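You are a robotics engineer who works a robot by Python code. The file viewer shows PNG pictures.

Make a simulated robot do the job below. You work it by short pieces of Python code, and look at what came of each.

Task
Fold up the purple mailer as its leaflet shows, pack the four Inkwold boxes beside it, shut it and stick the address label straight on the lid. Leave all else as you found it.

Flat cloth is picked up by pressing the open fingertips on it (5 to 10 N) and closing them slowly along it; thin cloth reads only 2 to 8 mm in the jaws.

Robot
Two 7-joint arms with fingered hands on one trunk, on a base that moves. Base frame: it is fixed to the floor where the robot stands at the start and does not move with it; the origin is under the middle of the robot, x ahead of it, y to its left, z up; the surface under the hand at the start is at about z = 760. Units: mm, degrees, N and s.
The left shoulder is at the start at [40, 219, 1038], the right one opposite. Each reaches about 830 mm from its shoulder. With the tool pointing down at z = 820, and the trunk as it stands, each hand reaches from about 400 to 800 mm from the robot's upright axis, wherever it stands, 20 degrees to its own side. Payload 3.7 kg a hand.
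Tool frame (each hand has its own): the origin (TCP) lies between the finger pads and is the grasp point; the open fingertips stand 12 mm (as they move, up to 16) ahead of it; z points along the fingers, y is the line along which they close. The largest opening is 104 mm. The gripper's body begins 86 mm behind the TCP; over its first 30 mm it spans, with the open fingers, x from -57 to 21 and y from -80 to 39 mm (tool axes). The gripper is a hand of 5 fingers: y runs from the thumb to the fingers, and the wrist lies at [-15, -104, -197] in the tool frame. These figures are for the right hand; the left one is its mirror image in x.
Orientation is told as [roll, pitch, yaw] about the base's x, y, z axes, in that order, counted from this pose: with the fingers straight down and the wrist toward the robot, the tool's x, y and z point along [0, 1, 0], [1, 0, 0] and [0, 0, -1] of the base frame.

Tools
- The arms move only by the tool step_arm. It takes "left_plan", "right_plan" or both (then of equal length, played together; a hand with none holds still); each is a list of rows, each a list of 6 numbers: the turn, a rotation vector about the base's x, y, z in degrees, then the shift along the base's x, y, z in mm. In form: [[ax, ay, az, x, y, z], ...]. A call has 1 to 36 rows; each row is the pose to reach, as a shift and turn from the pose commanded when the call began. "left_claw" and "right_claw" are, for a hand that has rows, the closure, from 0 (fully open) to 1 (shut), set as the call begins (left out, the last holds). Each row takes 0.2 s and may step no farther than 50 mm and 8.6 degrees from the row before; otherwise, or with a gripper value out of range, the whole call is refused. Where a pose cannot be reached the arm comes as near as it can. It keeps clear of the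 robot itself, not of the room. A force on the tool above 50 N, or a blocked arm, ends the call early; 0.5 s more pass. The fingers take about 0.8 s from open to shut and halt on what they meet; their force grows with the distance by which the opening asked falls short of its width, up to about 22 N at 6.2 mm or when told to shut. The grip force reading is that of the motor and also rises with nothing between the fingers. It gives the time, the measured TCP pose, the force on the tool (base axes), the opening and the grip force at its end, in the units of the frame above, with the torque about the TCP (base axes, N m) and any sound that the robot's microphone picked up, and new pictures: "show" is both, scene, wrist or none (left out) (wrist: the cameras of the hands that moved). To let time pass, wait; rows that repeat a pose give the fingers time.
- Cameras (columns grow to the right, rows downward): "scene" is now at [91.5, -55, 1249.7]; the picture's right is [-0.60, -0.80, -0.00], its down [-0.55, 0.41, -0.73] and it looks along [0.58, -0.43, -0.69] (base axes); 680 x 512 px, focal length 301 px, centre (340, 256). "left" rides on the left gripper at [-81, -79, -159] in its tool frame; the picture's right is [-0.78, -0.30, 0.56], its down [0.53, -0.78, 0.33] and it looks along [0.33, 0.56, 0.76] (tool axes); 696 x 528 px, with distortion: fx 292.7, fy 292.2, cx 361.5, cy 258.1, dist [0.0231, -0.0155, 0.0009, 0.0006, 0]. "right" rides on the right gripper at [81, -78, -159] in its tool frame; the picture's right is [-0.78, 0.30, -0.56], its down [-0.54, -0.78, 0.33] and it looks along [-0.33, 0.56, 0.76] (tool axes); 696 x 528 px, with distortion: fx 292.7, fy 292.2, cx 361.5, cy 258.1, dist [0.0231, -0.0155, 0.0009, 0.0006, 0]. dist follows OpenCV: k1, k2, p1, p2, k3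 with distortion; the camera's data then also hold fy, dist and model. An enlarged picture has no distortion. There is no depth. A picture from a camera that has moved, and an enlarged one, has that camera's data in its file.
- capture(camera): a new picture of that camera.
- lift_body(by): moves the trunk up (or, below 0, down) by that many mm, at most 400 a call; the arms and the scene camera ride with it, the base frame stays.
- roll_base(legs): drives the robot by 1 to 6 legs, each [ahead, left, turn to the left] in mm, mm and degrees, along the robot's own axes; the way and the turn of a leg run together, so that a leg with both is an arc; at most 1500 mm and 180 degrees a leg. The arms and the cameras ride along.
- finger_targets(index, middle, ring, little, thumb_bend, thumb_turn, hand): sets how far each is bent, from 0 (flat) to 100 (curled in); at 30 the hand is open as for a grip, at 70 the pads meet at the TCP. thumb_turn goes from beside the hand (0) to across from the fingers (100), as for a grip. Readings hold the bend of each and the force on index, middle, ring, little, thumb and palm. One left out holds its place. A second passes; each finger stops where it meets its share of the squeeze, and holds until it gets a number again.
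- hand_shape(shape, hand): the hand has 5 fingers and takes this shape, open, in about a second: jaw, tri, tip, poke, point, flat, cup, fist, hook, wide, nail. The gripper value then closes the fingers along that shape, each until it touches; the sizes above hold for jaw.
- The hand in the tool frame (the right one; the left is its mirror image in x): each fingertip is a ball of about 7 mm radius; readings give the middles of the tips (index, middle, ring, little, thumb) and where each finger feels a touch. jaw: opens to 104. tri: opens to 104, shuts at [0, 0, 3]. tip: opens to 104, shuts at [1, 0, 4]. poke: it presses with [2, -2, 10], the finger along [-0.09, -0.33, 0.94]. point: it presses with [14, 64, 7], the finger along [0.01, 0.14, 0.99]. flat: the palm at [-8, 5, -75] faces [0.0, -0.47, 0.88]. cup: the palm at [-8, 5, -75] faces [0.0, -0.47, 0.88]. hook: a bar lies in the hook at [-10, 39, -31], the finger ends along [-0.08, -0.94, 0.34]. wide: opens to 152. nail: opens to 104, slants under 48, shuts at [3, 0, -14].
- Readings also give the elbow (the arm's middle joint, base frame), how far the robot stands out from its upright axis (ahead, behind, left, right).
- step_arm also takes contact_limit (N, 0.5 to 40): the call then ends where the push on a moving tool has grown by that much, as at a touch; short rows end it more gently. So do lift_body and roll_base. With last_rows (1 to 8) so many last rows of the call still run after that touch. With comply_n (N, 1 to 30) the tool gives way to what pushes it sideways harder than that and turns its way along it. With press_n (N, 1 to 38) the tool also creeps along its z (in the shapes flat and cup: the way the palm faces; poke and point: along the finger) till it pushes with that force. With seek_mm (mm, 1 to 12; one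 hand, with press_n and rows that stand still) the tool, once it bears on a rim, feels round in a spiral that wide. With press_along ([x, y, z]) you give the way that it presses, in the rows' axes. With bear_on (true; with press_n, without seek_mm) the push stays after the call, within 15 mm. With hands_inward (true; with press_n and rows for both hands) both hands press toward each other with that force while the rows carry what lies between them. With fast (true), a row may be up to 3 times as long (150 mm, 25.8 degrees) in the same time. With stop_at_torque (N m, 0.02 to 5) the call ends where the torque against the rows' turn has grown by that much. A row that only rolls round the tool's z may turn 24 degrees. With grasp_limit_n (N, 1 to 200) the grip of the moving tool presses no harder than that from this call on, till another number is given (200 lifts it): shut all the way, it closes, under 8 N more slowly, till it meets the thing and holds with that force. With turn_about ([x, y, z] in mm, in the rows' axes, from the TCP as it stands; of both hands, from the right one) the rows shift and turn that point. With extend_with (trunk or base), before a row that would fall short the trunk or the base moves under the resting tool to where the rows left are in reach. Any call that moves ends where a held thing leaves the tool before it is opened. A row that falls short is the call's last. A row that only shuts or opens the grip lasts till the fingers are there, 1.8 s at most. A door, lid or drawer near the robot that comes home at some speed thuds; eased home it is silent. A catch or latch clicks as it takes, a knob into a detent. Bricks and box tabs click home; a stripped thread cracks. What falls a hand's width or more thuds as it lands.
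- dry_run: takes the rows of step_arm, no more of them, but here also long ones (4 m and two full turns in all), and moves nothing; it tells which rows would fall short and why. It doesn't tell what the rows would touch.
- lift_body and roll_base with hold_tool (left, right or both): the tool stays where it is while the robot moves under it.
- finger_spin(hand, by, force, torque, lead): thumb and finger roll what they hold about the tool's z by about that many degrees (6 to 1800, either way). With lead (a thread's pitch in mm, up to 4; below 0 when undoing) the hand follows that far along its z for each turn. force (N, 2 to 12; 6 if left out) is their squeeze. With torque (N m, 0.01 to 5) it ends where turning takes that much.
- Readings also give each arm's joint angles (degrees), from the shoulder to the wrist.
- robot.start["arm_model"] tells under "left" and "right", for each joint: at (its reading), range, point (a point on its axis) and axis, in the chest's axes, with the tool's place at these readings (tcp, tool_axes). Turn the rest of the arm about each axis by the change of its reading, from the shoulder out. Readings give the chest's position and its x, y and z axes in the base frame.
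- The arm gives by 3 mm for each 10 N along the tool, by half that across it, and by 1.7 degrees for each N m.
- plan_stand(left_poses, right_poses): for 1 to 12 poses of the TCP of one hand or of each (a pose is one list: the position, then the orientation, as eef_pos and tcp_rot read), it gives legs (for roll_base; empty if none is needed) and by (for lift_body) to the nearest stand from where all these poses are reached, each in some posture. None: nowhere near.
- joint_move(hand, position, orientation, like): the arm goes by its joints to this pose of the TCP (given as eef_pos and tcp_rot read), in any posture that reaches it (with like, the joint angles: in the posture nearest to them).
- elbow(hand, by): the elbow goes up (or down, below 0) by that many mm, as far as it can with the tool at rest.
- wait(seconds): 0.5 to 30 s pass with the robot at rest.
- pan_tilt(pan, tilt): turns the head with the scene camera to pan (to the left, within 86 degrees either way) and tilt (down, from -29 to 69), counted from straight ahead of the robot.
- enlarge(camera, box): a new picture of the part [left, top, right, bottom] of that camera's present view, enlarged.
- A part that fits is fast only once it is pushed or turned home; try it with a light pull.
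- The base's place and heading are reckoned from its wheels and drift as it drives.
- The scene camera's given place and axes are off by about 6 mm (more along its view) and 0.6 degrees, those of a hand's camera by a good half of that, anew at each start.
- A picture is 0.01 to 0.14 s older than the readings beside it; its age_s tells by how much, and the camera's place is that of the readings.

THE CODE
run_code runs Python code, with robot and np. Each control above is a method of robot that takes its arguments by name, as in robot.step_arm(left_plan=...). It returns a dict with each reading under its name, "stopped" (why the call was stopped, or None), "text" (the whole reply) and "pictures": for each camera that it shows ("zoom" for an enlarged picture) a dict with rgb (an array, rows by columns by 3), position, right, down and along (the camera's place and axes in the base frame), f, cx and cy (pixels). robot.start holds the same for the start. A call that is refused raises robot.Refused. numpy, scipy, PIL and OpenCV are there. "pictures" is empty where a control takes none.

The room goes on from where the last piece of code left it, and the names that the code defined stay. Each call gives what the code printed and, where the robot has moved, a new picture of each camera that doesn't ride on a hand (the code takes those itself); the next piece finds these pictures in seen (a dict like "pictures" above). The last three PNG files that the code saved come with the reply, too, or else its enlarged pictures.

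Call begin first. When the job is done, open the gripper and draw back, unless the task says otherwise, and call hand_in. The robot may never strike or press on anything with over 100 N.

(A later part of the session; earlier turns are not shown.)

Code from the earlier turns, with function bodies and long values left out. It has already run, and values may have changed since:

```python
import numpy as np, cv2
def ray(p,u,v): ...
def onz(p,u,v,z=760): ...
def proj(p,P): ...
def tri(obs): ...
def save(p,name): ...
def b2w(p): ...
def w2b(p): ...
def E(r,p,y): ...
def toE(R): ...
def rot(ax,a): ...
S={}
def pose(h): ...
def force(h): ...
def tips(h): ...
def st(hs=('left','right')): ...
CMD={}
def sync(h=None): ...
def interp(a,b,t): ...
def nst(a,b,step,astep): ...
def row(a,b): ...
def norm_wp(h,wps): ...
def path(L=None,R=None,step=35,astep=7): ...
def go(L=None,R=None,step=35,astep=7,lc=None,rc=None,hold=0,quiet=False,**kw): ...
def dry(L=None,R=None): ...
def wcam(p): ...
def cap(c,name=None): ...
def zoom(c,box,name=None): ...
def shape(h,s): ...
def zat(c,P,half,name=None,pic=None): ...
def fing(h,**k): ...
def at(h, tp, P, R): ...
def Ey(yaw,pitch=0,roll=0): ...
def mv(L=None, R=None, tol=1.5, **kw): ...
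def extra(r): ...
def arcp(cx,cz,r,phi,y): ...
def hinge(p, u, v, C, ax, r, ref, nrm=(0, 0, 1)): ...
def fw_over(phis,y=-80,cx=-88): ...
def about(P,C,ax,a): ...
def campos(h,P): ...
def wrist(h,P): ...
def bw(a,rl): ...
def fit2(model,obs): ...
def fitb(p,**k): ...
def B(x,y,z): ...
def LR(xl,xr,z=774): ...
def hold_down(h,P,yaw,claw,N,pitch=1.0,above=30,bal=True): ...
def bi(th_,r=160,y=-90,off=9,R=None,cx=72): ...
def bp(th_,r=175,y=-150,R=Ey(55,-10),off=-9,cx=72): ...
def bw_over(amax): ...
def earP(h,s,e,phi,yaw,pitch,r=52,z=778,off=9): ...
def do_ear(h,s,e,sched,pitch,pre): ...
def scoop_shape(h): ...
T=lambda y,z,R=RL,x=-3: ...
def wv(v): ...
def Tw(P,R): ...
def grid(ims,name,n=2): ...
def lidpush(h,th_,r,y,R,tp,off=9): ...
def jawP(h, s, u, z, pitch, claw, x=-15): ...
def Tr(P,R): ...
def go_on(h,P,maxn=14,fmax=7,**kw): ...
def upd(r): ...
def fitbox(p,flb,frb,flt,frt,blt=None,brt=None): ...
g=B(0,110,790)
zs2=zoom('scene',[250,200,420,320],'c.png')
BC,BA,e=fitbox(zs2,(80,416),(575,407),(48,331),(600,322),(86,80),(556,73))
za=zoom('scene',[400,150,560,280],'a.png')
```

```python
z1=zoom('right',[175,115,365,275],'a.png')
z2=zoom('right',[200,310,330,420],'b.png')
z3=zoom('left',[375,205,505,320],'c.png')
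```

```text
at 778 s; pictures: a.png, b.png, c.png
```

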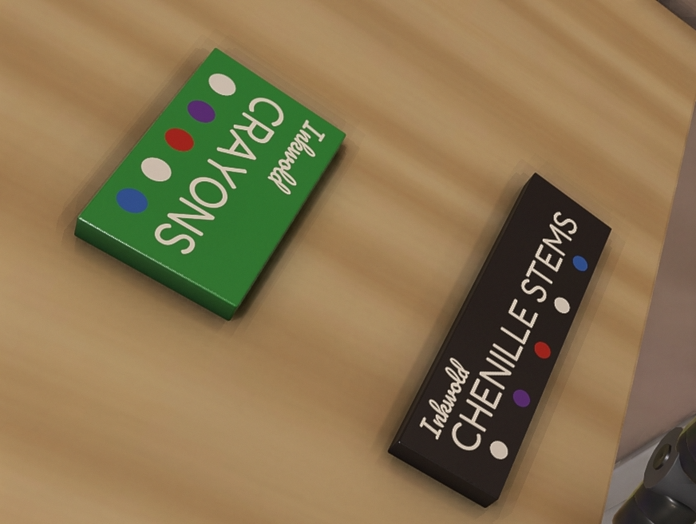

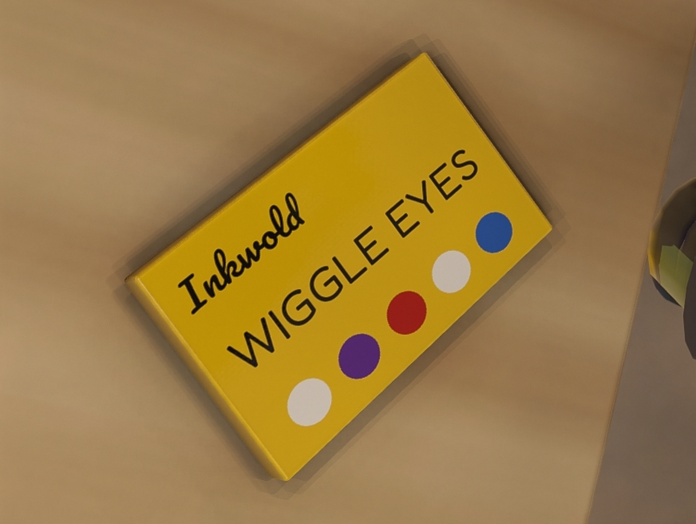

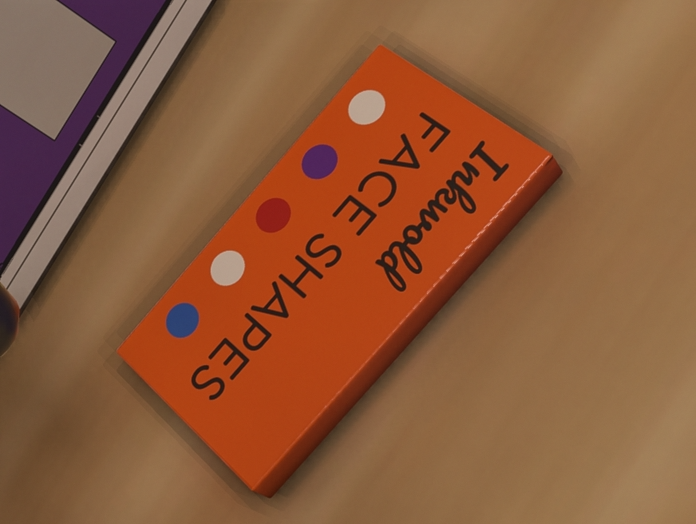

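```python
def rect(p,pts,z):
    Q=np.array([onz(p,u,v,z)[:2] for u,v in pts]);c=Q.mean(0)
    a=(Q[1]-Q[0]+Q[2]-Q[3])/2;b=(Q[3]-Q[0]+Q[2]-Q[1])/2
    if np.linalg.norm(b)>np.linalg.norm(a): a,b=b,a
    return c.round(1),round(np.linalg.norm(a),1),round(np.linalg.norm(b),1),round((np.degrees(np.arctan2(a[1],a[0]))+90)%180-90,1)
def height(p,top,bot):
    b=onz(p,*bot,760);o,d=ray(p,*top);t=((b-o)[:2]@d[:2])/(d[:2]@d[:2]);return round((o+t*d)[2]-760,1)
print('h green',height(z1,(236,307),(229,320)),height(za,(139,230),(135,242)),'black',height(za,(425,231),(416,245)),'yellow',height(za,(551,462),(541,474)),'orange',height(z3,(552,155),(563,174)))
print('green',rect(z1,[(217,48),(346,134),(236,307),(78,216)],773))
print('black',rect(z1,[(536,173),(612,229),(497,498),(399,441)],773),rect(za,[(268,72),(331,70),(425,231),(352,233)],773))
print('yellow',rect(z2,[(425,53),(552,229),(290,478),(138,279)],773),rect(za,[(459,333),(559,362),(551,462),(446,428)],773))
print('orange',rect(z3,[(382,45),(552,155),(252,490),(118,351)],773))
```

```text
h green 10.7 9.8 black 11.7 yellow 10.4 orange 12.2
green (array([ 219.6, -257.3]), np.float64(97.8), np.float64(55.7), np.float64(4.1))
black (array([ 242.9, -380.8]), np.float64(159.8), np.float64(44.3), np.float64(2.4)) (array([ 245.7, -375.3]), np.float64(156.5), np.float64(43.4), np.float64(2.8))
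yellow (array([  37.1, -404.5]), np.float64(74.4), np.float64(51.7), np.float64(-25.6)) (array([  43.4, -398.3]), np.float64(72.6), np.float64(50.8), np.float64(-25.8))
orange (array([132.4, 273. ]), np.float64(110.9), np.float64(57.9), np.float64(89.0))
at 778 s; pictures: none, as the robot has not moved
```

```python
oc=np.array([132.,269.])
ps=cap('scene');print(rect(ps,[(185,215),(236,216),(231,232),(180,232)],772))
mv(L=[([oc[0]-10,oc[1]-8,870],Ey(-4,0)),([oc[0],oc[1]-8,815],Ey(-4,0))],lc=0.2,hold=2)
cap('left','a.png')
print(tips('left'),campos('left',pose('left')))
```

```text
(array([136.9, 272.1]), np.float64(114.6), np.float64(51.1), np.float64(87.8))
left p [131.5 260.4 816.1] e [-0.3 -0.3 -3.9] F [ 0.3 -0.6  0.4] w 84.3 ff [0.0, 0.1, 0.0, 0.1, 0.0, 0.0] j [ 77  58 -80  98  58 -60  44]
[[179.82 251.04 812.39]
 [181.29 268.08 811.8 ]
 [182.66 285.55 815.71]
 [183.7  299.19 831.54]
 [ 82.67 265.39 813.03]] [ 47.42 185.75 975.11]
at 781 s; pictures: scene, a.png
```

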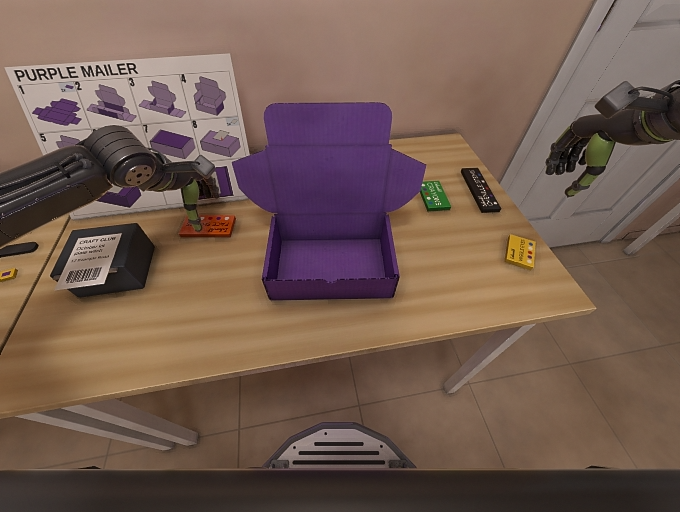

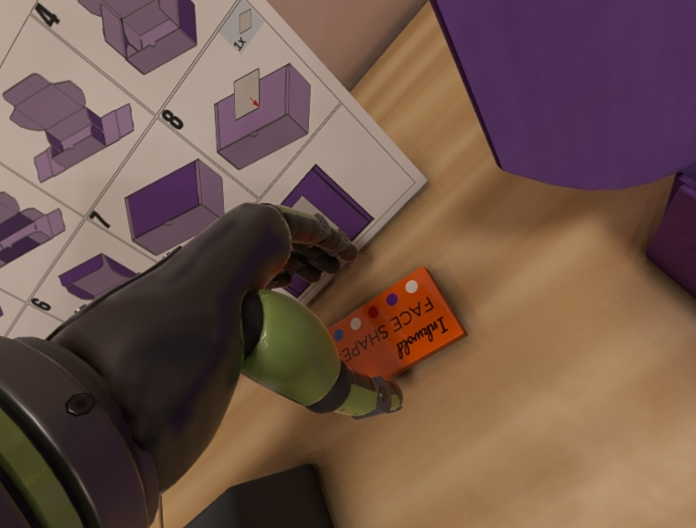

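```python
pl=cap('left')
print(onz(pl,427,181,762),onz(pl,302,303,762),onz(pl,427,266,772),onz(pl,467,334,772))
def pick(h,c,yaw,claw,roll=0,R=None,lim=14):
    K=lambda w:{('L' if h=='left' else 'R'):w}
    ck='lc' if h=='left' else 'rc'
    R=Ey(yaw,0,roll) if R is None else R
    mv(**K(([c[0],c[1],790],R)),**{ck:claw},quiet=True,step=15,hold=1)
    r=go(**K(([c[0],c[1],765],R)),step=3,contact_limit=3,quiet=True)
    print('down',pose(h)[0],tips(h)[:,2]);extra(r)
    go(**K((CMD[h][0]+[0,0,1.0],None)),quiet=True)
    go(**K((None,)),**{ck:1.0},hold=5,grasp_limit_n=lim)
pick('left',[oc[0],oc[1]-3],-2,0.27)
go(L=(CMD['left'][0]+[0,0,25],None),step=6)
cap('left','a.png')
```

```text
[233.39 176.7  762.  ] [210.08 347.29 762.  ] [156.57 216.33 772.  ] [ 98.55 218.08 772.  ]
down [131.55 267.25 772.7 ] [768.76 768.71 772.54 786.88 770.36]
  >> left_touch: [-, [9.0, 46.8, 12.7], -, -, -]
  >> left_touch: [[-7.2, 27.5, 3.0], [10.4, 27.1, 3.7], [28.0, 26.0, 1.1], -, [-1.5, -29.9, 2.3]]
left p [131.5 267.  773.2] e [-0.3  0.2 -2.1] F [-0.4  0.   0. ] w 49.8 ff [7.2, 4.7, 1.6, 0.0, 13.5, 0.0] j [ 77  57 -88  96  55 -54  49]
  >> left_touch: [[-6.2, 27.4, 4.0], [10.8, 26.7, 3.6], [27.2, 27.0, 1.1], -, [0.7, -29.6, 2.5]]
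left p [130.3 267.8 797.5] e [-0.3  0.3 -2. ] F [0.5 0.7 0.6] w 49.6 ff [6.8, 4.9, 2.0, 0.0, 13.9, 0.0] j [ 79  58 -87  97  57 -57  48]
at 788 s; pictures: scene, a.png
```

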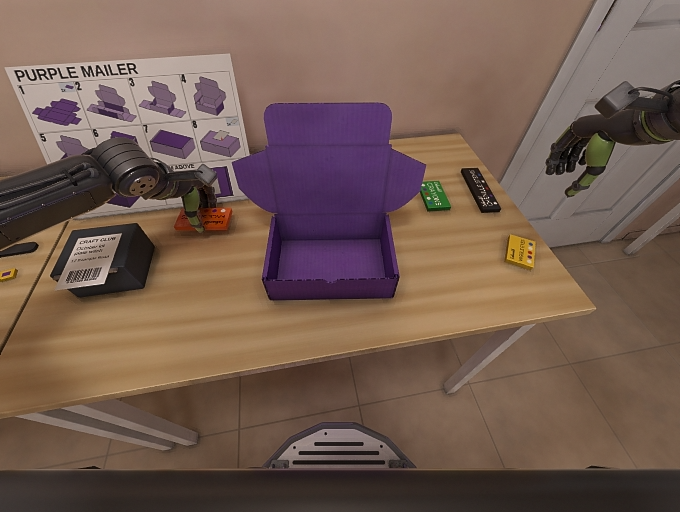

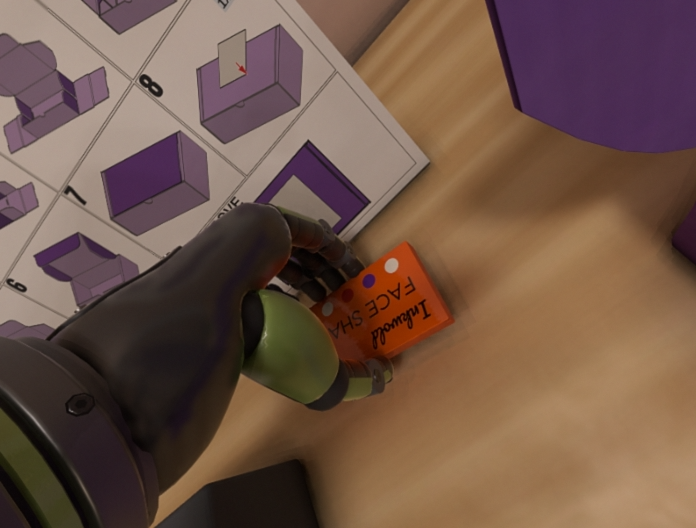

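```python
go(L=[([120,267,860],None),([20,240,885],Ey(-30,0)),([10,120,885],Ey(-80,0))],step=25,astep=6,quiet=True)
t=B(-2,-36,875)
mv(L=(t,Ey(-90+BA,0)),step=25)
cap('left','a.png')
go(L=(B(-2,-36,800),None),step=8,contact_limit=4)
go(L=(B(-2,-36,770),None),step=3,contact_limit=3)
cap('left','b.png');zoom('scene',[250,200,420,320],'c.png')
```

```text
left p [ 16.  -39.4 876. ] e [ -0.   -0.1 -90.1] F [-0.4 -0.   0.1] w 0.0 ff [0.0, 0.0, 0.1, 0.0, 0.0, 0.0] j [ 84  27 -80  93 100 -64 -26]
left p [ 15.  -39.4 799.7] e [  0.1   0.  -90.1] F [-0.1  0.4  0. ] w 0.0 ff [0.1, 0.0, 0.0, 0.0, 0.0, 0.0] j [ 76  27 -82  93  94 -58 -29]
left p [ 15.1 -41.2 771.7] e [  0.1  -0.2 -90.1] F [-0.1  0.3  4.6] w 0.0 ff [0.0, 0.0, 0.0, 0.0, 0.1, 0.0] j [ 74  26 -85  91  93 -55 -30]
at 800 s; pictures: scene, a.png, b.png, c.png
```

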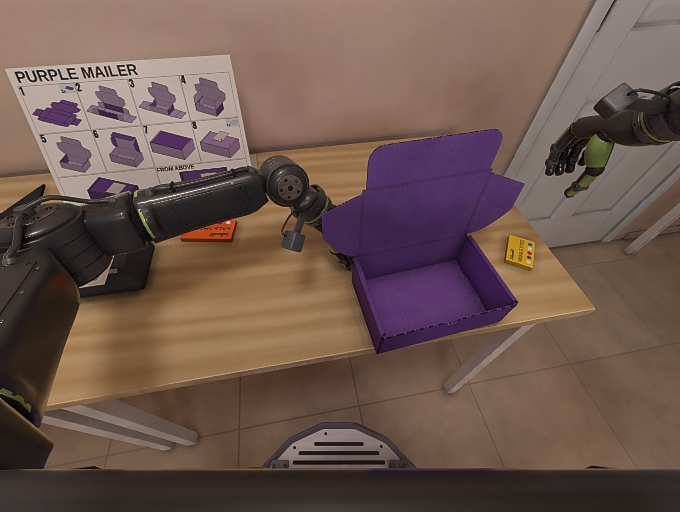

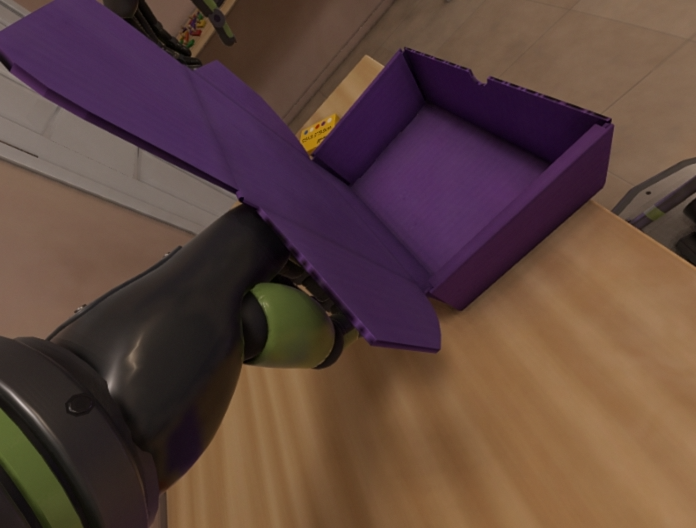

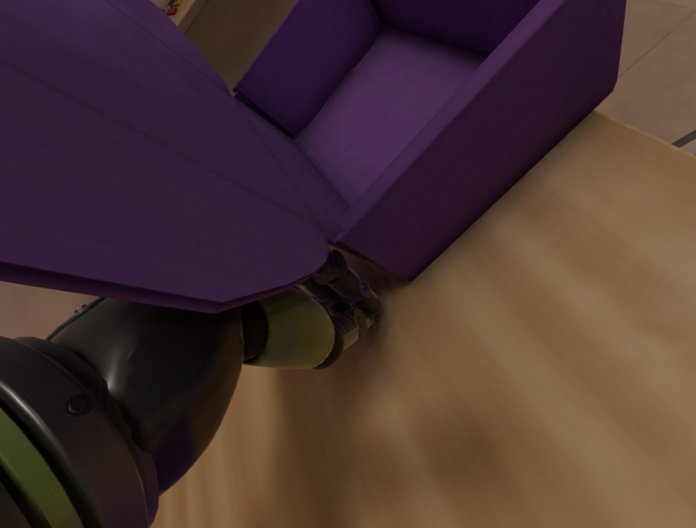

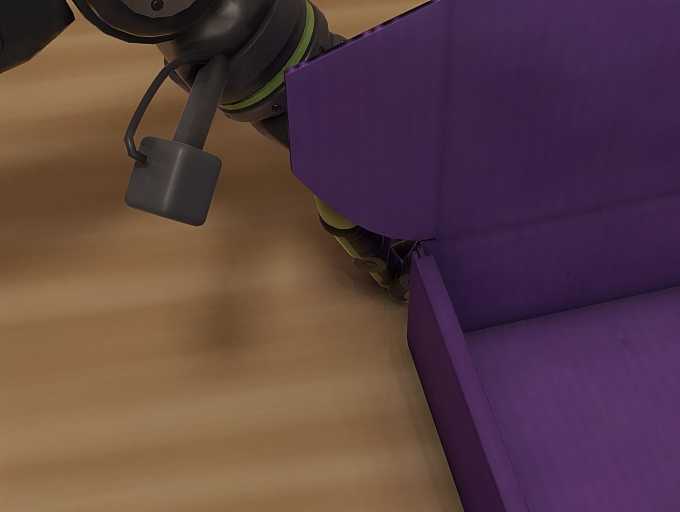

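```python
_go=go
class Halt(Exception): pass
def go(*a,ok=False,**kw):
    r=_go(*a,**kw)
    s=r['stopped']
    if s and not ok and not ('changed by as much as was asked' in s and 'contact_limit' in kw):
        raise Halt(s)
    return r
sync('left')
go(L=[([22,-20,785],None),([25,90,790],None),([10,170,860],None)],step=12,contact_limit=6)
zs2=zoom('scene',[300,110,560,370],'a.png');cap('left','b.png')
```

```text
left p [ 11.1 172.  858.9] e [  0.1  -0.1 -90.1] F [-0.6  0.3  0.1] w 0.0 ff [0.0, 0.0, 0.0, 0.1, 0.0, 0.0] j [ 77  57 -74 100 112 -71 -51]
at 810 s; pictures: scene, a.png, b.png
```

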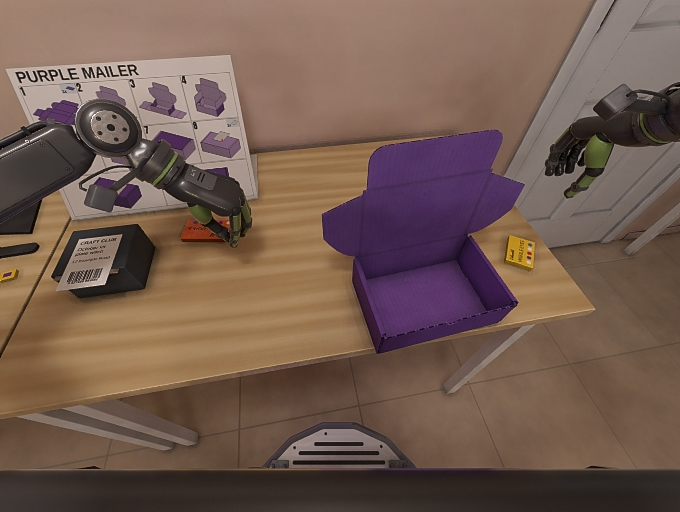

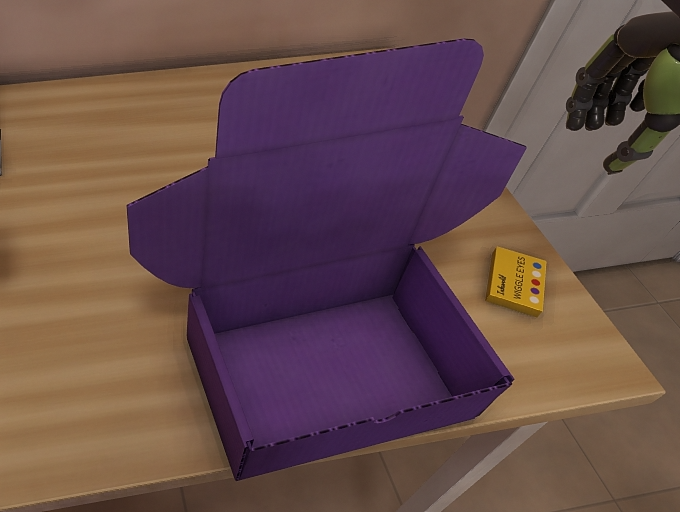

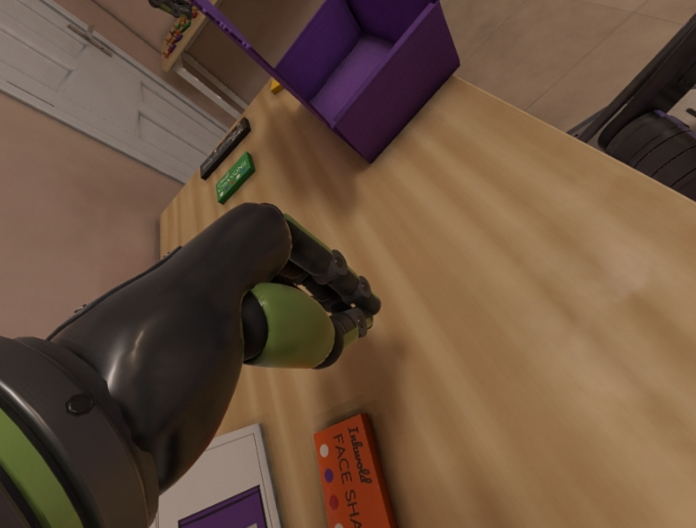

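```python
BC,BA,e=fitbox(zs2,(238,478),(482,418),(246,448),(514,381),(190,292),(421,247));print(BC,BA,e)
g=B(-15,110,805)
Rg=Ey(-90+BA-3,0)
tg=np.array([0-15,110+0,812.])
dry(L=[([-60,60,900],Ey(-80,0)),(g+[0,0,80],Rg),(g,Rg),(tg,Ey(-93,0))])
print(g)
```

```text
[[-159.5, -81.0], [-109.5, -309.6], [-163.1, -79.4], [-111.5, -303.9], [-13.8, -44.9], [35.3, -270.7]]
[ -61.66 -175.78] 12.840536136613792 4.648942747421245
every row is in reach
left fingertips at the last pose, as now bent (base frame): [[457.0, -416.0, 806.0], [473.0, -426.0, 807.0], [486.0, -437.0, 810.0], [498.0, -447.0, 822.0], [468.0, -417.0, 809.0]]
[-100.73  -71.86  805.  ]
at 810 s; pictures: scene
```

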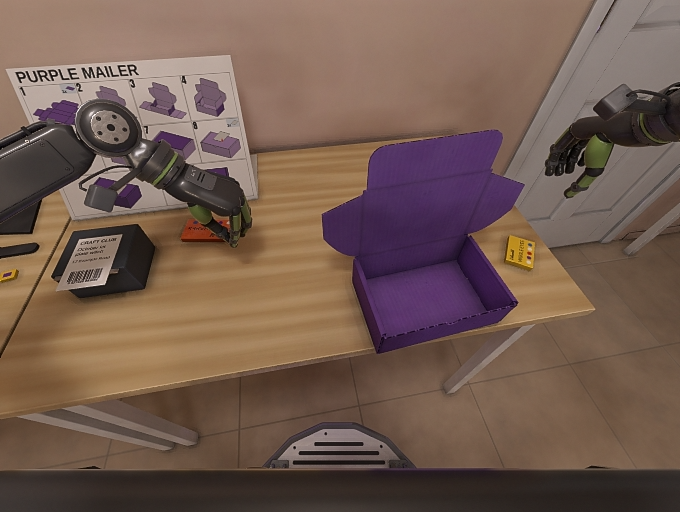

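```python
mv(L=[([-95,130,885],Ey(-82,0)),(g+[0,0,80],Rg)],lc=0.6,quiet=True)
cap('left','a.png')
go(L=(g,None),step=8,contact_limit=3)
go(L=(None,),lc=1.0,hold=4,grasp_limit_n=200)
go(L=[(g+[25,10,2],Rg),([-10,100,807],Ey(-94,0))],step=10,astep=2)
go(L=([-10,100,804.5],None),quiet=True)
for c in (0.85,0.6): go(L=(None,),lc=c,hold=3,quiet=True)
go(L=([-10,100,885],None),quiet=True)
mv(L=([20,260,900],Ey(-40,0)),quiet=True)
zs2=zoom('scene',[250,200,420,320],'c.png');pl=cap('left','b.png')
```

```text
left p [-100.6  -73.4  805.4] e [  0.1  -0.3 -79.9] F [-0.1  0.1  1.2] w 41.4 ff [0.0, 0.0, 0.0, 0.0, 0.0, 0.0] j [ 78  27 -88 120  69 -56  17]
  >> left_touch: [[-0.9, 4.9, 3.3], [9.1, 3.0, 2.5], [26.6, -1.9, -0.3], -, [0.3, -5.7, 2.8]]
left p [-101.1  -73.4  805.1] e [ -0.   -0.3 -80. ] F [ 0.6 -0.1  1. ] w 3.2 ff [14.7, 5.8, 1.6, 0.0, 19.9, 0.0] j [ 78  27 -88 120  69 -56  16]
  >> left_touch: [[-2.5, 4.4, 4.1], [10.3, 2.2, 4.2], [26.9, -0.2, 0.4], -, [0.4, -6.3, 3.3]]
left p [-10.9  99.1 805.2] e [  0.1  -0.4 -93.5] F [0.2 0.2 1.3] w 2.4 ff [12.1, 5.3, 3.4, 0.2, 21.0, 0.0] j [ 75  50 -81 104 106 -62 -45]
at 834 s; pictures: scene, a.png, c.png, b.png
```

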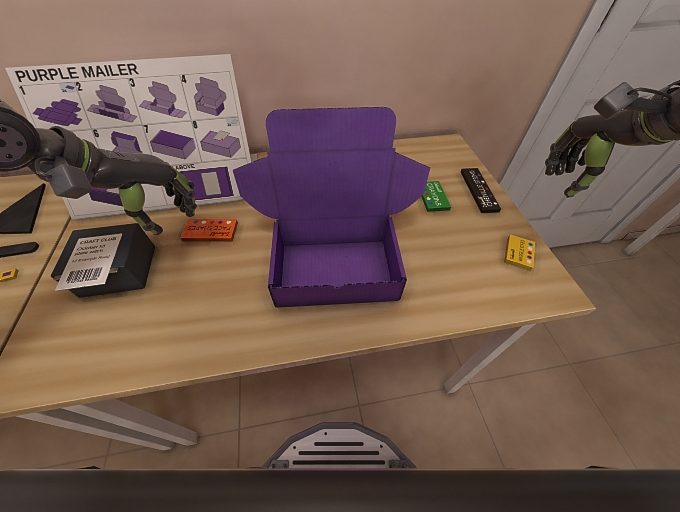

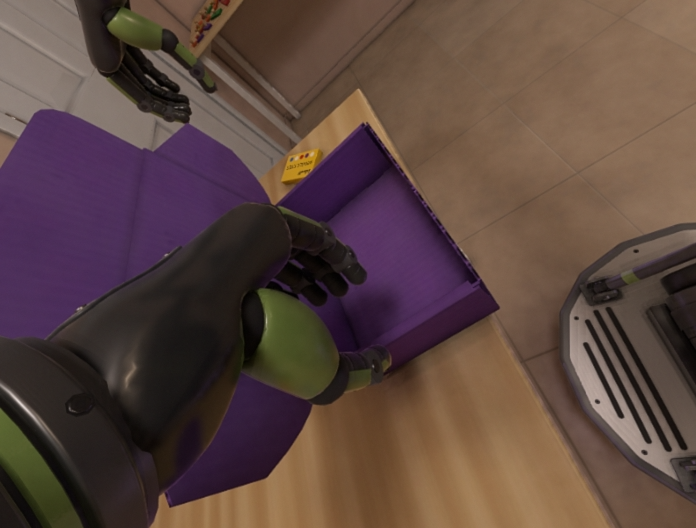

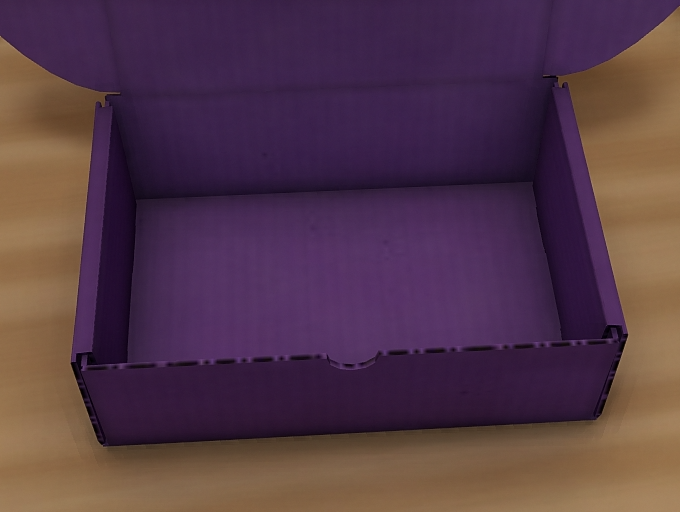

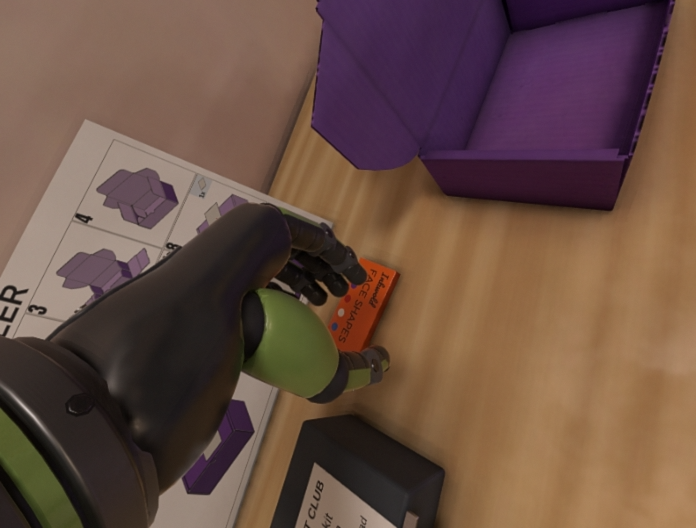

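```python
BC,BA,e=fitbox(zs2,(102,445),(600,419),(71,362),(628,335),(96,102),(567,84));print(BC,BA,e)
mv(L=([110,262,850],Ey(-4,0)),quiet=True)
shape('left','tri'); go(L=(None,),lc=0.27,hold=4,quiet=True)
print(S['left_fingertips'])
z3=zat('left',[125,265,770],110,'a.png')
```

```text
[[-70.5, 101.3], [-62.5, -131.7], [-71.1, 101.8], [-63.3, -131.9], [79.4, 108.0], [86.2, -125.5]]
[  9.02 -12.09] 2.0066013259644704 2.492033673273525
[[-8.8, 44.9, 3.5], [9.6, 44.9, 4.2], [24.9, -6.4, -55.1], [36.8, -8.4, -62.1], [-0.1, -45.9, 2.7]]
at 839 s; pictures: scene, a.png
```

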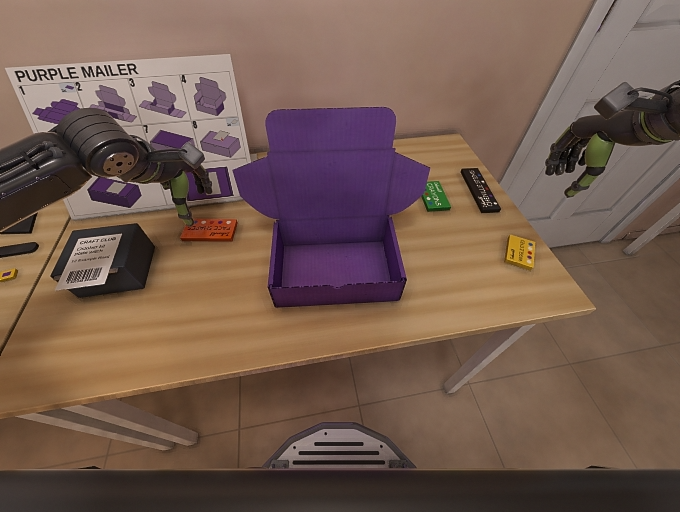

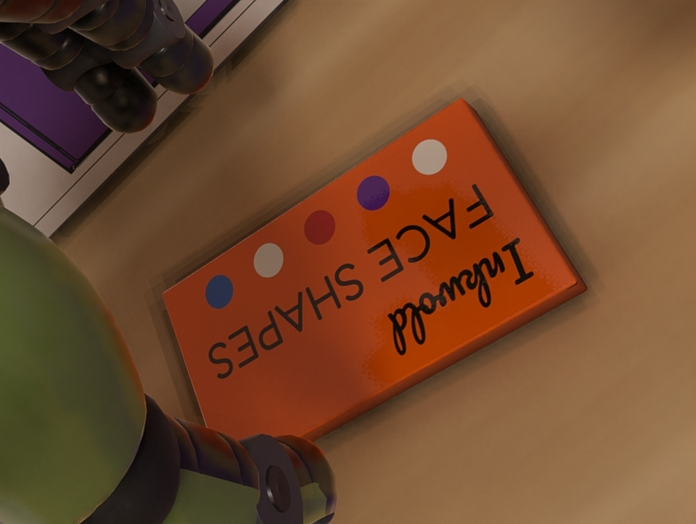

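```python
import inspect
st()
p0=cap('scene','a0.png')
pl=cap('left','a1.png')
```

```text
left p [109.9 262.1 850.6] e [-0.1 -0.2 -3.7] F [ 0.2 -0.1  0.6] w 75.0 ff [0.1, 0.0, 0.2, 0.0, 0.1, 0.0] j [ 78  61 -77 104  60 -66  45]
right p [  59.8 -400.6  940.5] e [-0.4  0.2 -0. ] F [-0.1  0.8 -0.7] w 42.3 ff [0.0, 0.0, 0.0, 0.0, 0.0, 0.1] j [ 92  74 -78 103  76 -71  29]
at 839 s; pictures: a0.png, a1.png
```

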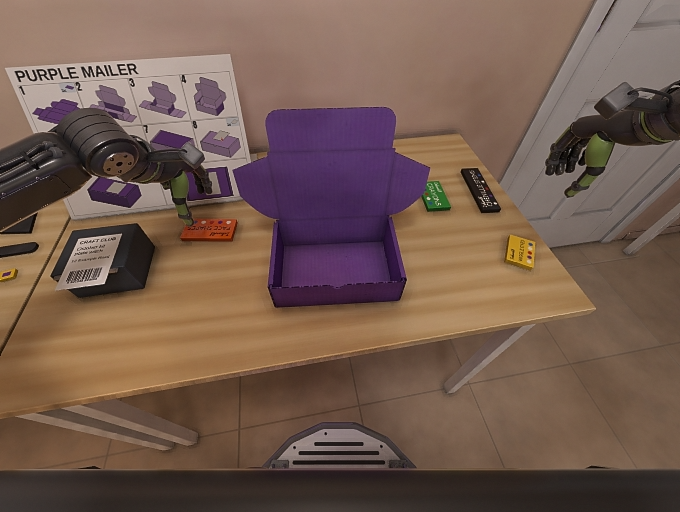

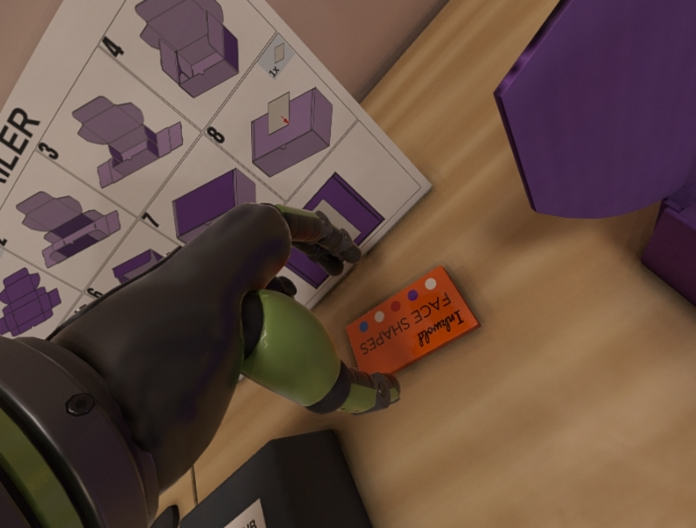

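```python
za=zoom('left',[330,250,500,379],'a0.png')
zb=zoom('scene',[165,195,255,263],'a1.png')
print(tips('left'))
```

```text
[[154.12 250.37 847.27]
 [155.31 268.73 846.54]
 [104.9  287.43 905.63]
 [103.65 299.45 912.61]
 [ 64.07 264.92 847.74]]
at 839 s; pictures: a0.png, a1.png
```

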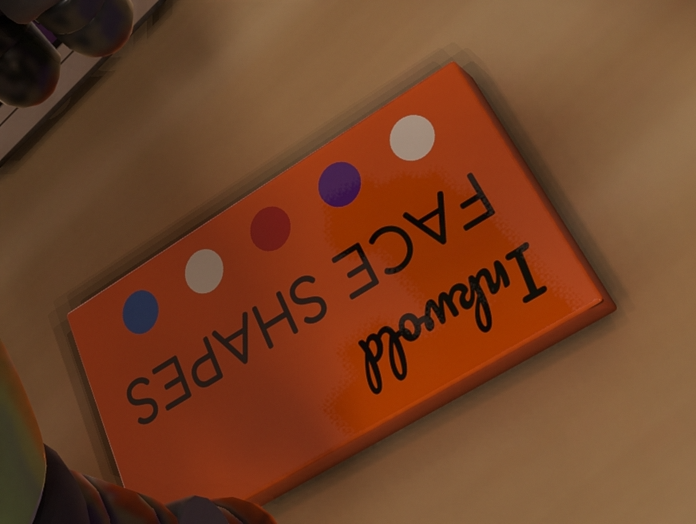

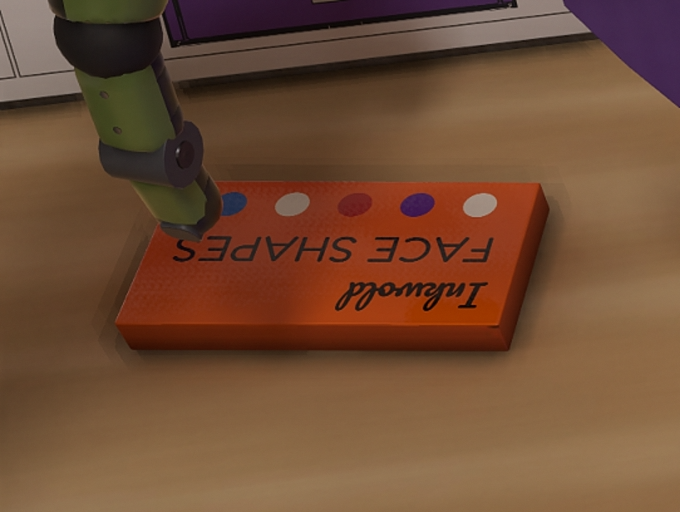

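```python
for a,b in [((456,62),(541,183)),((603,299),(499,325))]:
    print(tri([(za,*a),(zb,*b)]), onz(za,*a,772), onz(zb,*b,772))
print(onz(za,67,314,772), onz(zb,116,323,772))
print(onz(zb,509,349,760),onz(zb,130,349,760), onz(za,616,308,760))
```

```text
(array([147.14, 211.09, 773.42]), [1.661127003722201, 1.6611270037222123]) [146.77 212.56 772.  ] [149.81 210.54 772.  ]
(array([ 89.03, 212.12, 775.41]), [1.9743341199293643, 1.9743341199293585]) [ 88.97 214.27 772.  ] [ 93.03 211.97 772.  ]
[150.44 324.35 772.  ] [ 96.47 321.73 772.  ]
[ 94.31 212.74 760.  ] [ 97.   322.85 760.  ] [ 89.41 214.58 760.  ]
at 839 s; pictures: none, as the robot has not moved
```

```python
R=Ey(-2,-1.0)
mv(L=([120.5,268,795],R),lc=0.27,quiet=True,step=20)
print(tips('left'))
r=go(L=([120.5,268,765],R),step=3,contact_limit=3,quiet=True)
st('left');print(tips('left'))
r=go(L=(None,),hold=3,press_n=4,quiet=True)
st('left');print(tips('left'))
za=cap('left','a0.png')
```

```text
[[164.16 258.53 793.13]
 [164.75 276.92 792.46]
 [112.6  293.57 851.29]
 [110.95 305.71 857.67]
 [ 73.68 270.08 792.04]]
left p [120.7 267.7 771.1] e [-0.  -0.6 -1.8] F [ 0.6 -0.6  0.7] w 75.0 ff [0.1, 0.0, 0.0, 0.0, 0.4, 0.0] j [ 73  59 -84  99  51 -55  51]
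STOPPED: stopped in row 10 (left hand): the force on the tool changed by as much as was asked; the commanded pose now lies on the row's line, as far along as the tool got
[[165.35 257.53 768.07]
 [165.94 275.92 767.37]
 [114.41 292.64 826.73]
 [112.83 304.8  833.11]
 [ 74.87 269.07 767.92]]
left p [120.8 267.9 770.8] e [-0.  -0.7 -1.9] F [0.1 0.9 4.3] w 75.0 ff [0.0, 0.5, 0.0, 0.0, 3.0, 0.0] j [ 73  59 -84  99  51 -55  51]
[[165.45 257.64 767.85]
 [166.07 276.03 767.15]
 [114.47 292.85 826.42]
 [112.9  305.01 832.79]
 [ 74.99 269.35 767.54]]
at 845 s; pictures: scene, a0.png
```

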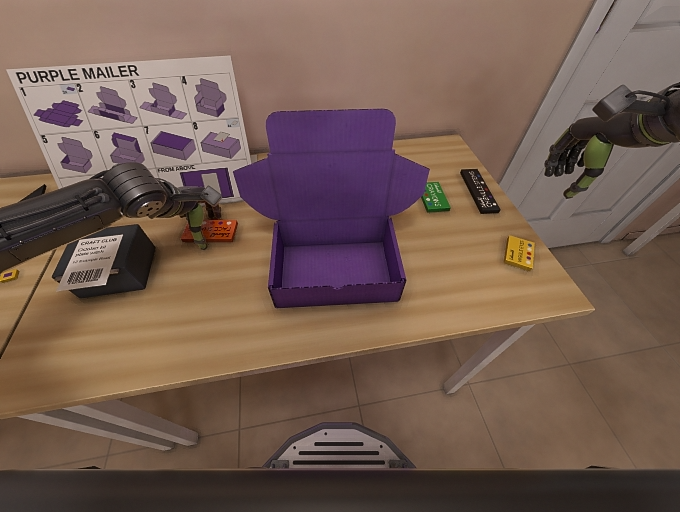

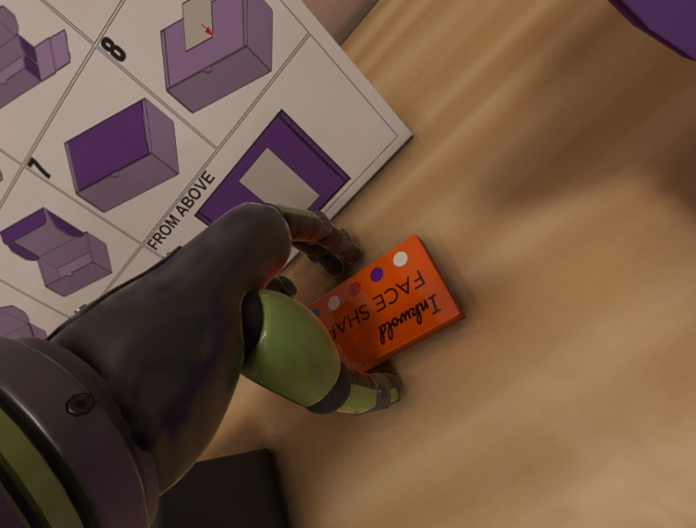

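```python
r=go(L=(None,),lc=1.0,hold=6,press_n=4,grasp_limit_n=12)
print(tips('left'))
r=go(L=(CMD['left'][0]+[0,0,12],None),step=3,hold=1)
print(tips('left'))
upd(robot.wait(seconds=2));st('left');print(tips('left'))
za=zat('scene',[120,268,780],45,'a0.png')
zb=zat('left',[120,268,780],90,'a1.png')
```

```text
>> left_touch: [[-8.7, 24.1, 4.1], [9.3, 23.9, 2.9], -, -, [-1.2, -36.8, 5.7]]
left p [118.  266.5 770.6] e [ 0.  -0.6 -1.9] F [-1.5  0.3  5.1] w 51.7 ff [4.6, 4.1, 0.0, 0.1, 14.0, 0.0] j [ 73  59 -84  99  51 -55  51]
[[146.88 256.2  767.31]
 [147.1  275.11 767.8 ]
 [111.09 291.51 828.22]
 [111.68 302.1  834.23]
 [ 79.53 268.14 767.2 ]]
  >> left_touch: [[-8.9, 24.9, 4.2], [9.1, 25.1, 3.5], -, -, [-0.5, -32.7, 3.3]]
left p [117.9 268.3 782.3] e [ 0.  -0.8 -1.9] F [ 0.6  0.2 -0.6] w 50.0 ff [5.6, 6.0, 0.0, 0.1, 11.8, 0.1] j [ 73  60 -84 100  52 -56  51]
[[146.79 258.04 779.11]
 [147.01 276.94 779.6 ]
 [113.01 293.68 846.43]
 [112.22 305.41 852.51]
 [ 79.83 269.56 779.37]]
left p [117.9 268.3 782.2] e [ 0.  -0.8 -1.9] F [0.1 0.3 0.7] w 50.0 ff [5.6, 5.9, 0.0, 0.1, 11.6, 0.1] j [ 73  60 -84 100  52 -56  51]
[[146.79 258.04 779.01]
 [147.01 276.94 779.5 ]
 [113.01 293.68 846.33]
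 [112.22 305.41 852.41]
 [ 79.83 269.56 779.27]]
at 850 s; pictures: scene, a0.png, a1.png
```

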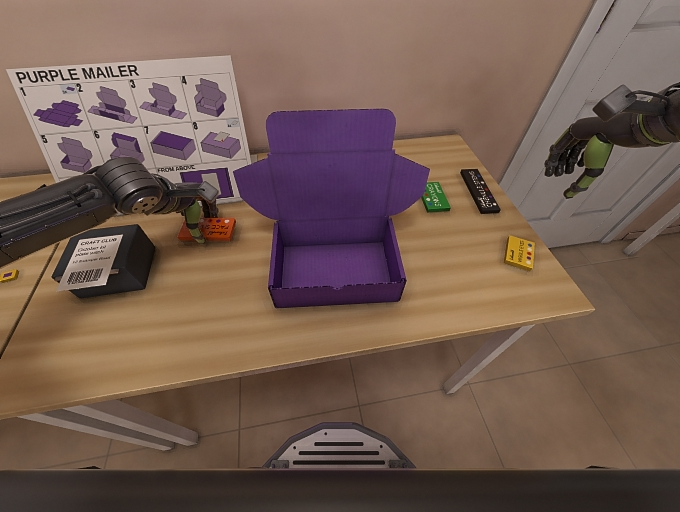

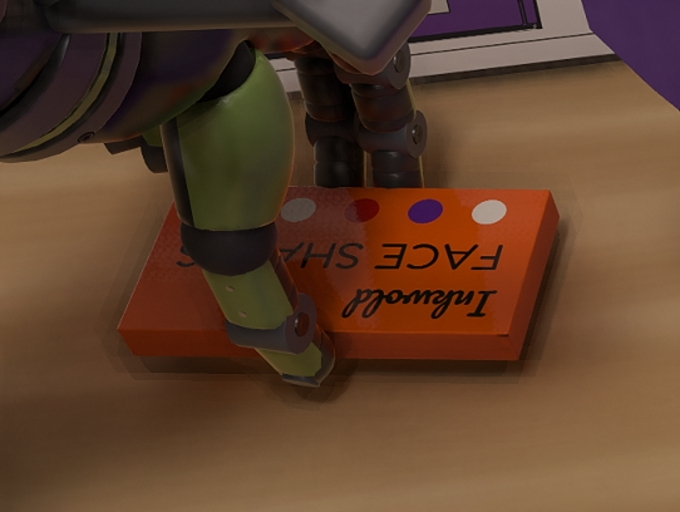

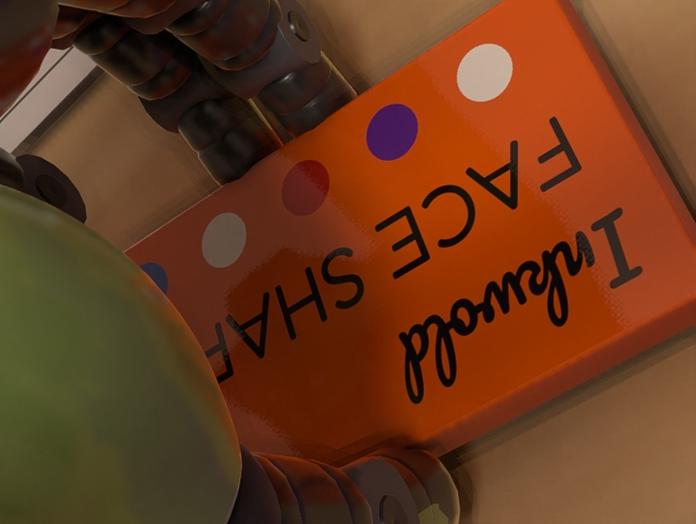

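```python
yl=-90+BA
tgt=B(2,-37-4,885)
W=[([110,268,830],Ey(-2,-1)),([60,268,890],Ey(-2,-1)),([-15,200,890],Ey(-30,-1)),([-15,80,890],Ey(-70,-1)),(tgt,Ey(yl,-1))]
dry(L=W+[(B(2,-41,775),Ey(yl,-1))])
```

```text
every row is in reach
left fingertips at the last pose, as now bent (base frame): [[381.0, -593.0, 771.0], [396.0, -602.0, 772.0], [428.0, -579.0, 839.0], [439.0, -585.0, 844.0], [422.0, -540.0, 770.0]]
at 850 s; pictures: scene
```

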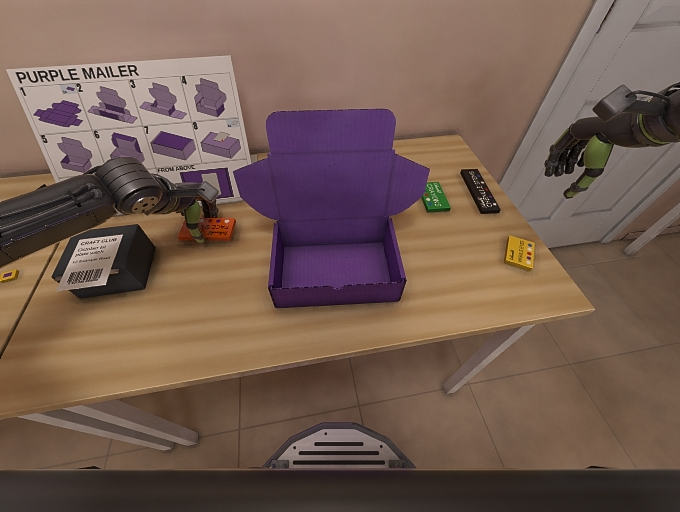

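```python
r=go(L=W,step=30,astep=6)
r=mv(L=(B(2,-41,860),Ey(yl,-1)))
za=zoom('scene',[230,160,440,318],'a0.png')
zb=cap('left','a1.png')
```

```text
>> left_touch: [[-8.9, 24.8, 4.4], [9.4, 25.0, 2.7], -, -, [-0.4, -32.8, 2.7]]
left p [ 15.1 -49.3 883.3] e [ -0.1  -1.3 -88. ] F [ 0.4 -0.3 -0.4] w 50.0 ff [5.6, 6.0, 0.0, 0.1, 11.6, 0.0] j [ 84  26 -80  94  99 -62 -22]
left p [ 12.7 -54.  860. ] e [ -0.4  -1.  -87.8] F [-0.6  0.4  0.1] w 50.0 ff [5.5, 6.0, 0.1, 0.0, 11.6, 0.0] j [ 82  26 -81  94  97 -61 -22]
at 858 s; pictures: scene, a0.png, a1.png
```

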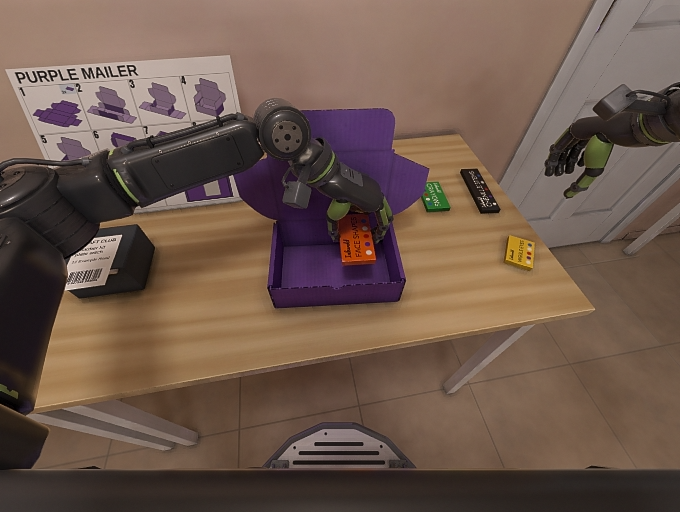

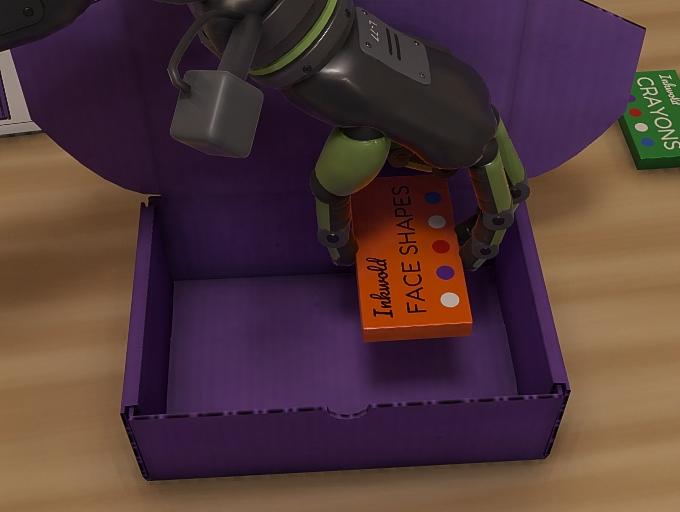

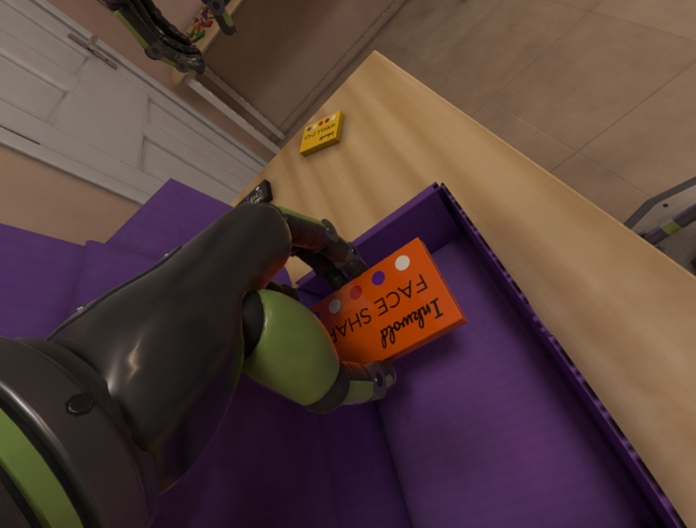

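```python
print(onz(za,364,328,861.5),onz(za,472,321,861.5),onz(za,441,177,861.5))
print(fitbox(za,(147,479),(549,457),(122,413),(570,393)))
print(B(0,0,0),B(-73,0,0),B(73,0,0))
r=mv(L=(B(3,-37,850),Ey(yl,-1)))
r=go(L=(B(3,-37,790),Ey(yl,-1)),step=5,contact_limit=2)
za=zoom('scene',[230,160,440,318],'a0.png')
```

```text
[-40.09 -24.38 861.5 ] [-36.99 -80.26 861.5 ] [ 68.61 -72.42 861.5 ]
[[-70.0, 100.7], [-61.5, -132.2], [-71.0, 101.0], [-64.6, -131.4]]
(array([  9.67, -13.01]), np.float64(1.8310192945416381), np.float64(1.7700520974297547))
[  9.02 -12.09   0.  ] [-63.93 -14.65   0.  ] [81.98 -9.53  0.  ]
left p [ 13.7 -49.1 851.1] e [  0.1  -1.1 -88.3] F [ 1.1  0.6 -0.1] w 49.7 ff [5.9, 5.5, 0.0, 0.1, 11.3, 0.0] j [ 81  26 -81  95  96 -60 -23]
left p [ 14.6 -51.2 792.1] e [  0.2  -1.  -88.3] F [-0.4  0.4 -0.9] w 21.4 ff [0.1, 0.0, 0.0, 0.0, 0.1, 0.0] j [ 75  26 -83  92  92 -56 -26]
STOPPED: stopped in row 12 (left hand): the held thing left the tool; the commanded pose is now the measured one
Traceback (most recent call last):
  File "code137", line 5, in <module>
    r=go(L=(B(3,-37,790),Ey(yl,-1)),step=5,contact_limit=2)
  File "code126", line 8, in go
    raise Halt(s)
Halt: stopped in row 12 (left hand): the held thing left the tool; the commanded pose is now the measured one
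at 862 s; pictures: scene
```

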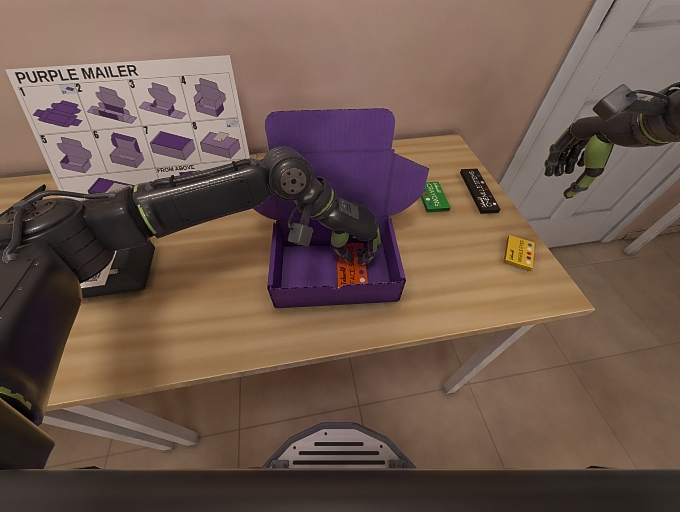

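```python
print(tips('left'))
r=go(L=([14,-50,880],None),step=20)
r=mv(L=[([-20,80,900],Ey(-60,0)),([-20,230,930],Ey(-20,0))],lc=0.3)
za=zoom('scene',[250,200,420,320],'a0.png')
```

```text
[[  7.18 -62.87 790.27]
 [ 24.37 -62.64 791.54]
 [ 39.84 -45.32 857.11]
 [ 51.57 -43.59 862.13]
 [ 12.34 -41.85 793.23]]
left p [ 13.7 -50.4 883.2] e [  0.2  -1.2 -88.3] F [-0.3 -0.7 -0.7] w 0.0 ff [0.0, 0.0, 0.0, 0.0, 0.1, 0.0] j [ 83  26 -77  94  97 -64 -22]
left p [-19.5 228.9 929.4] e [  0.3   0.1 -20.3] F [ 0.5 -0.2  0.4] w 74.4 ff [0.0, 0.0, 0.0, 0.1, 0.0, 0.0] j [ 87  75 -73 130  76 -72  38]
at 868 s; pictures: scene, a0.png
```

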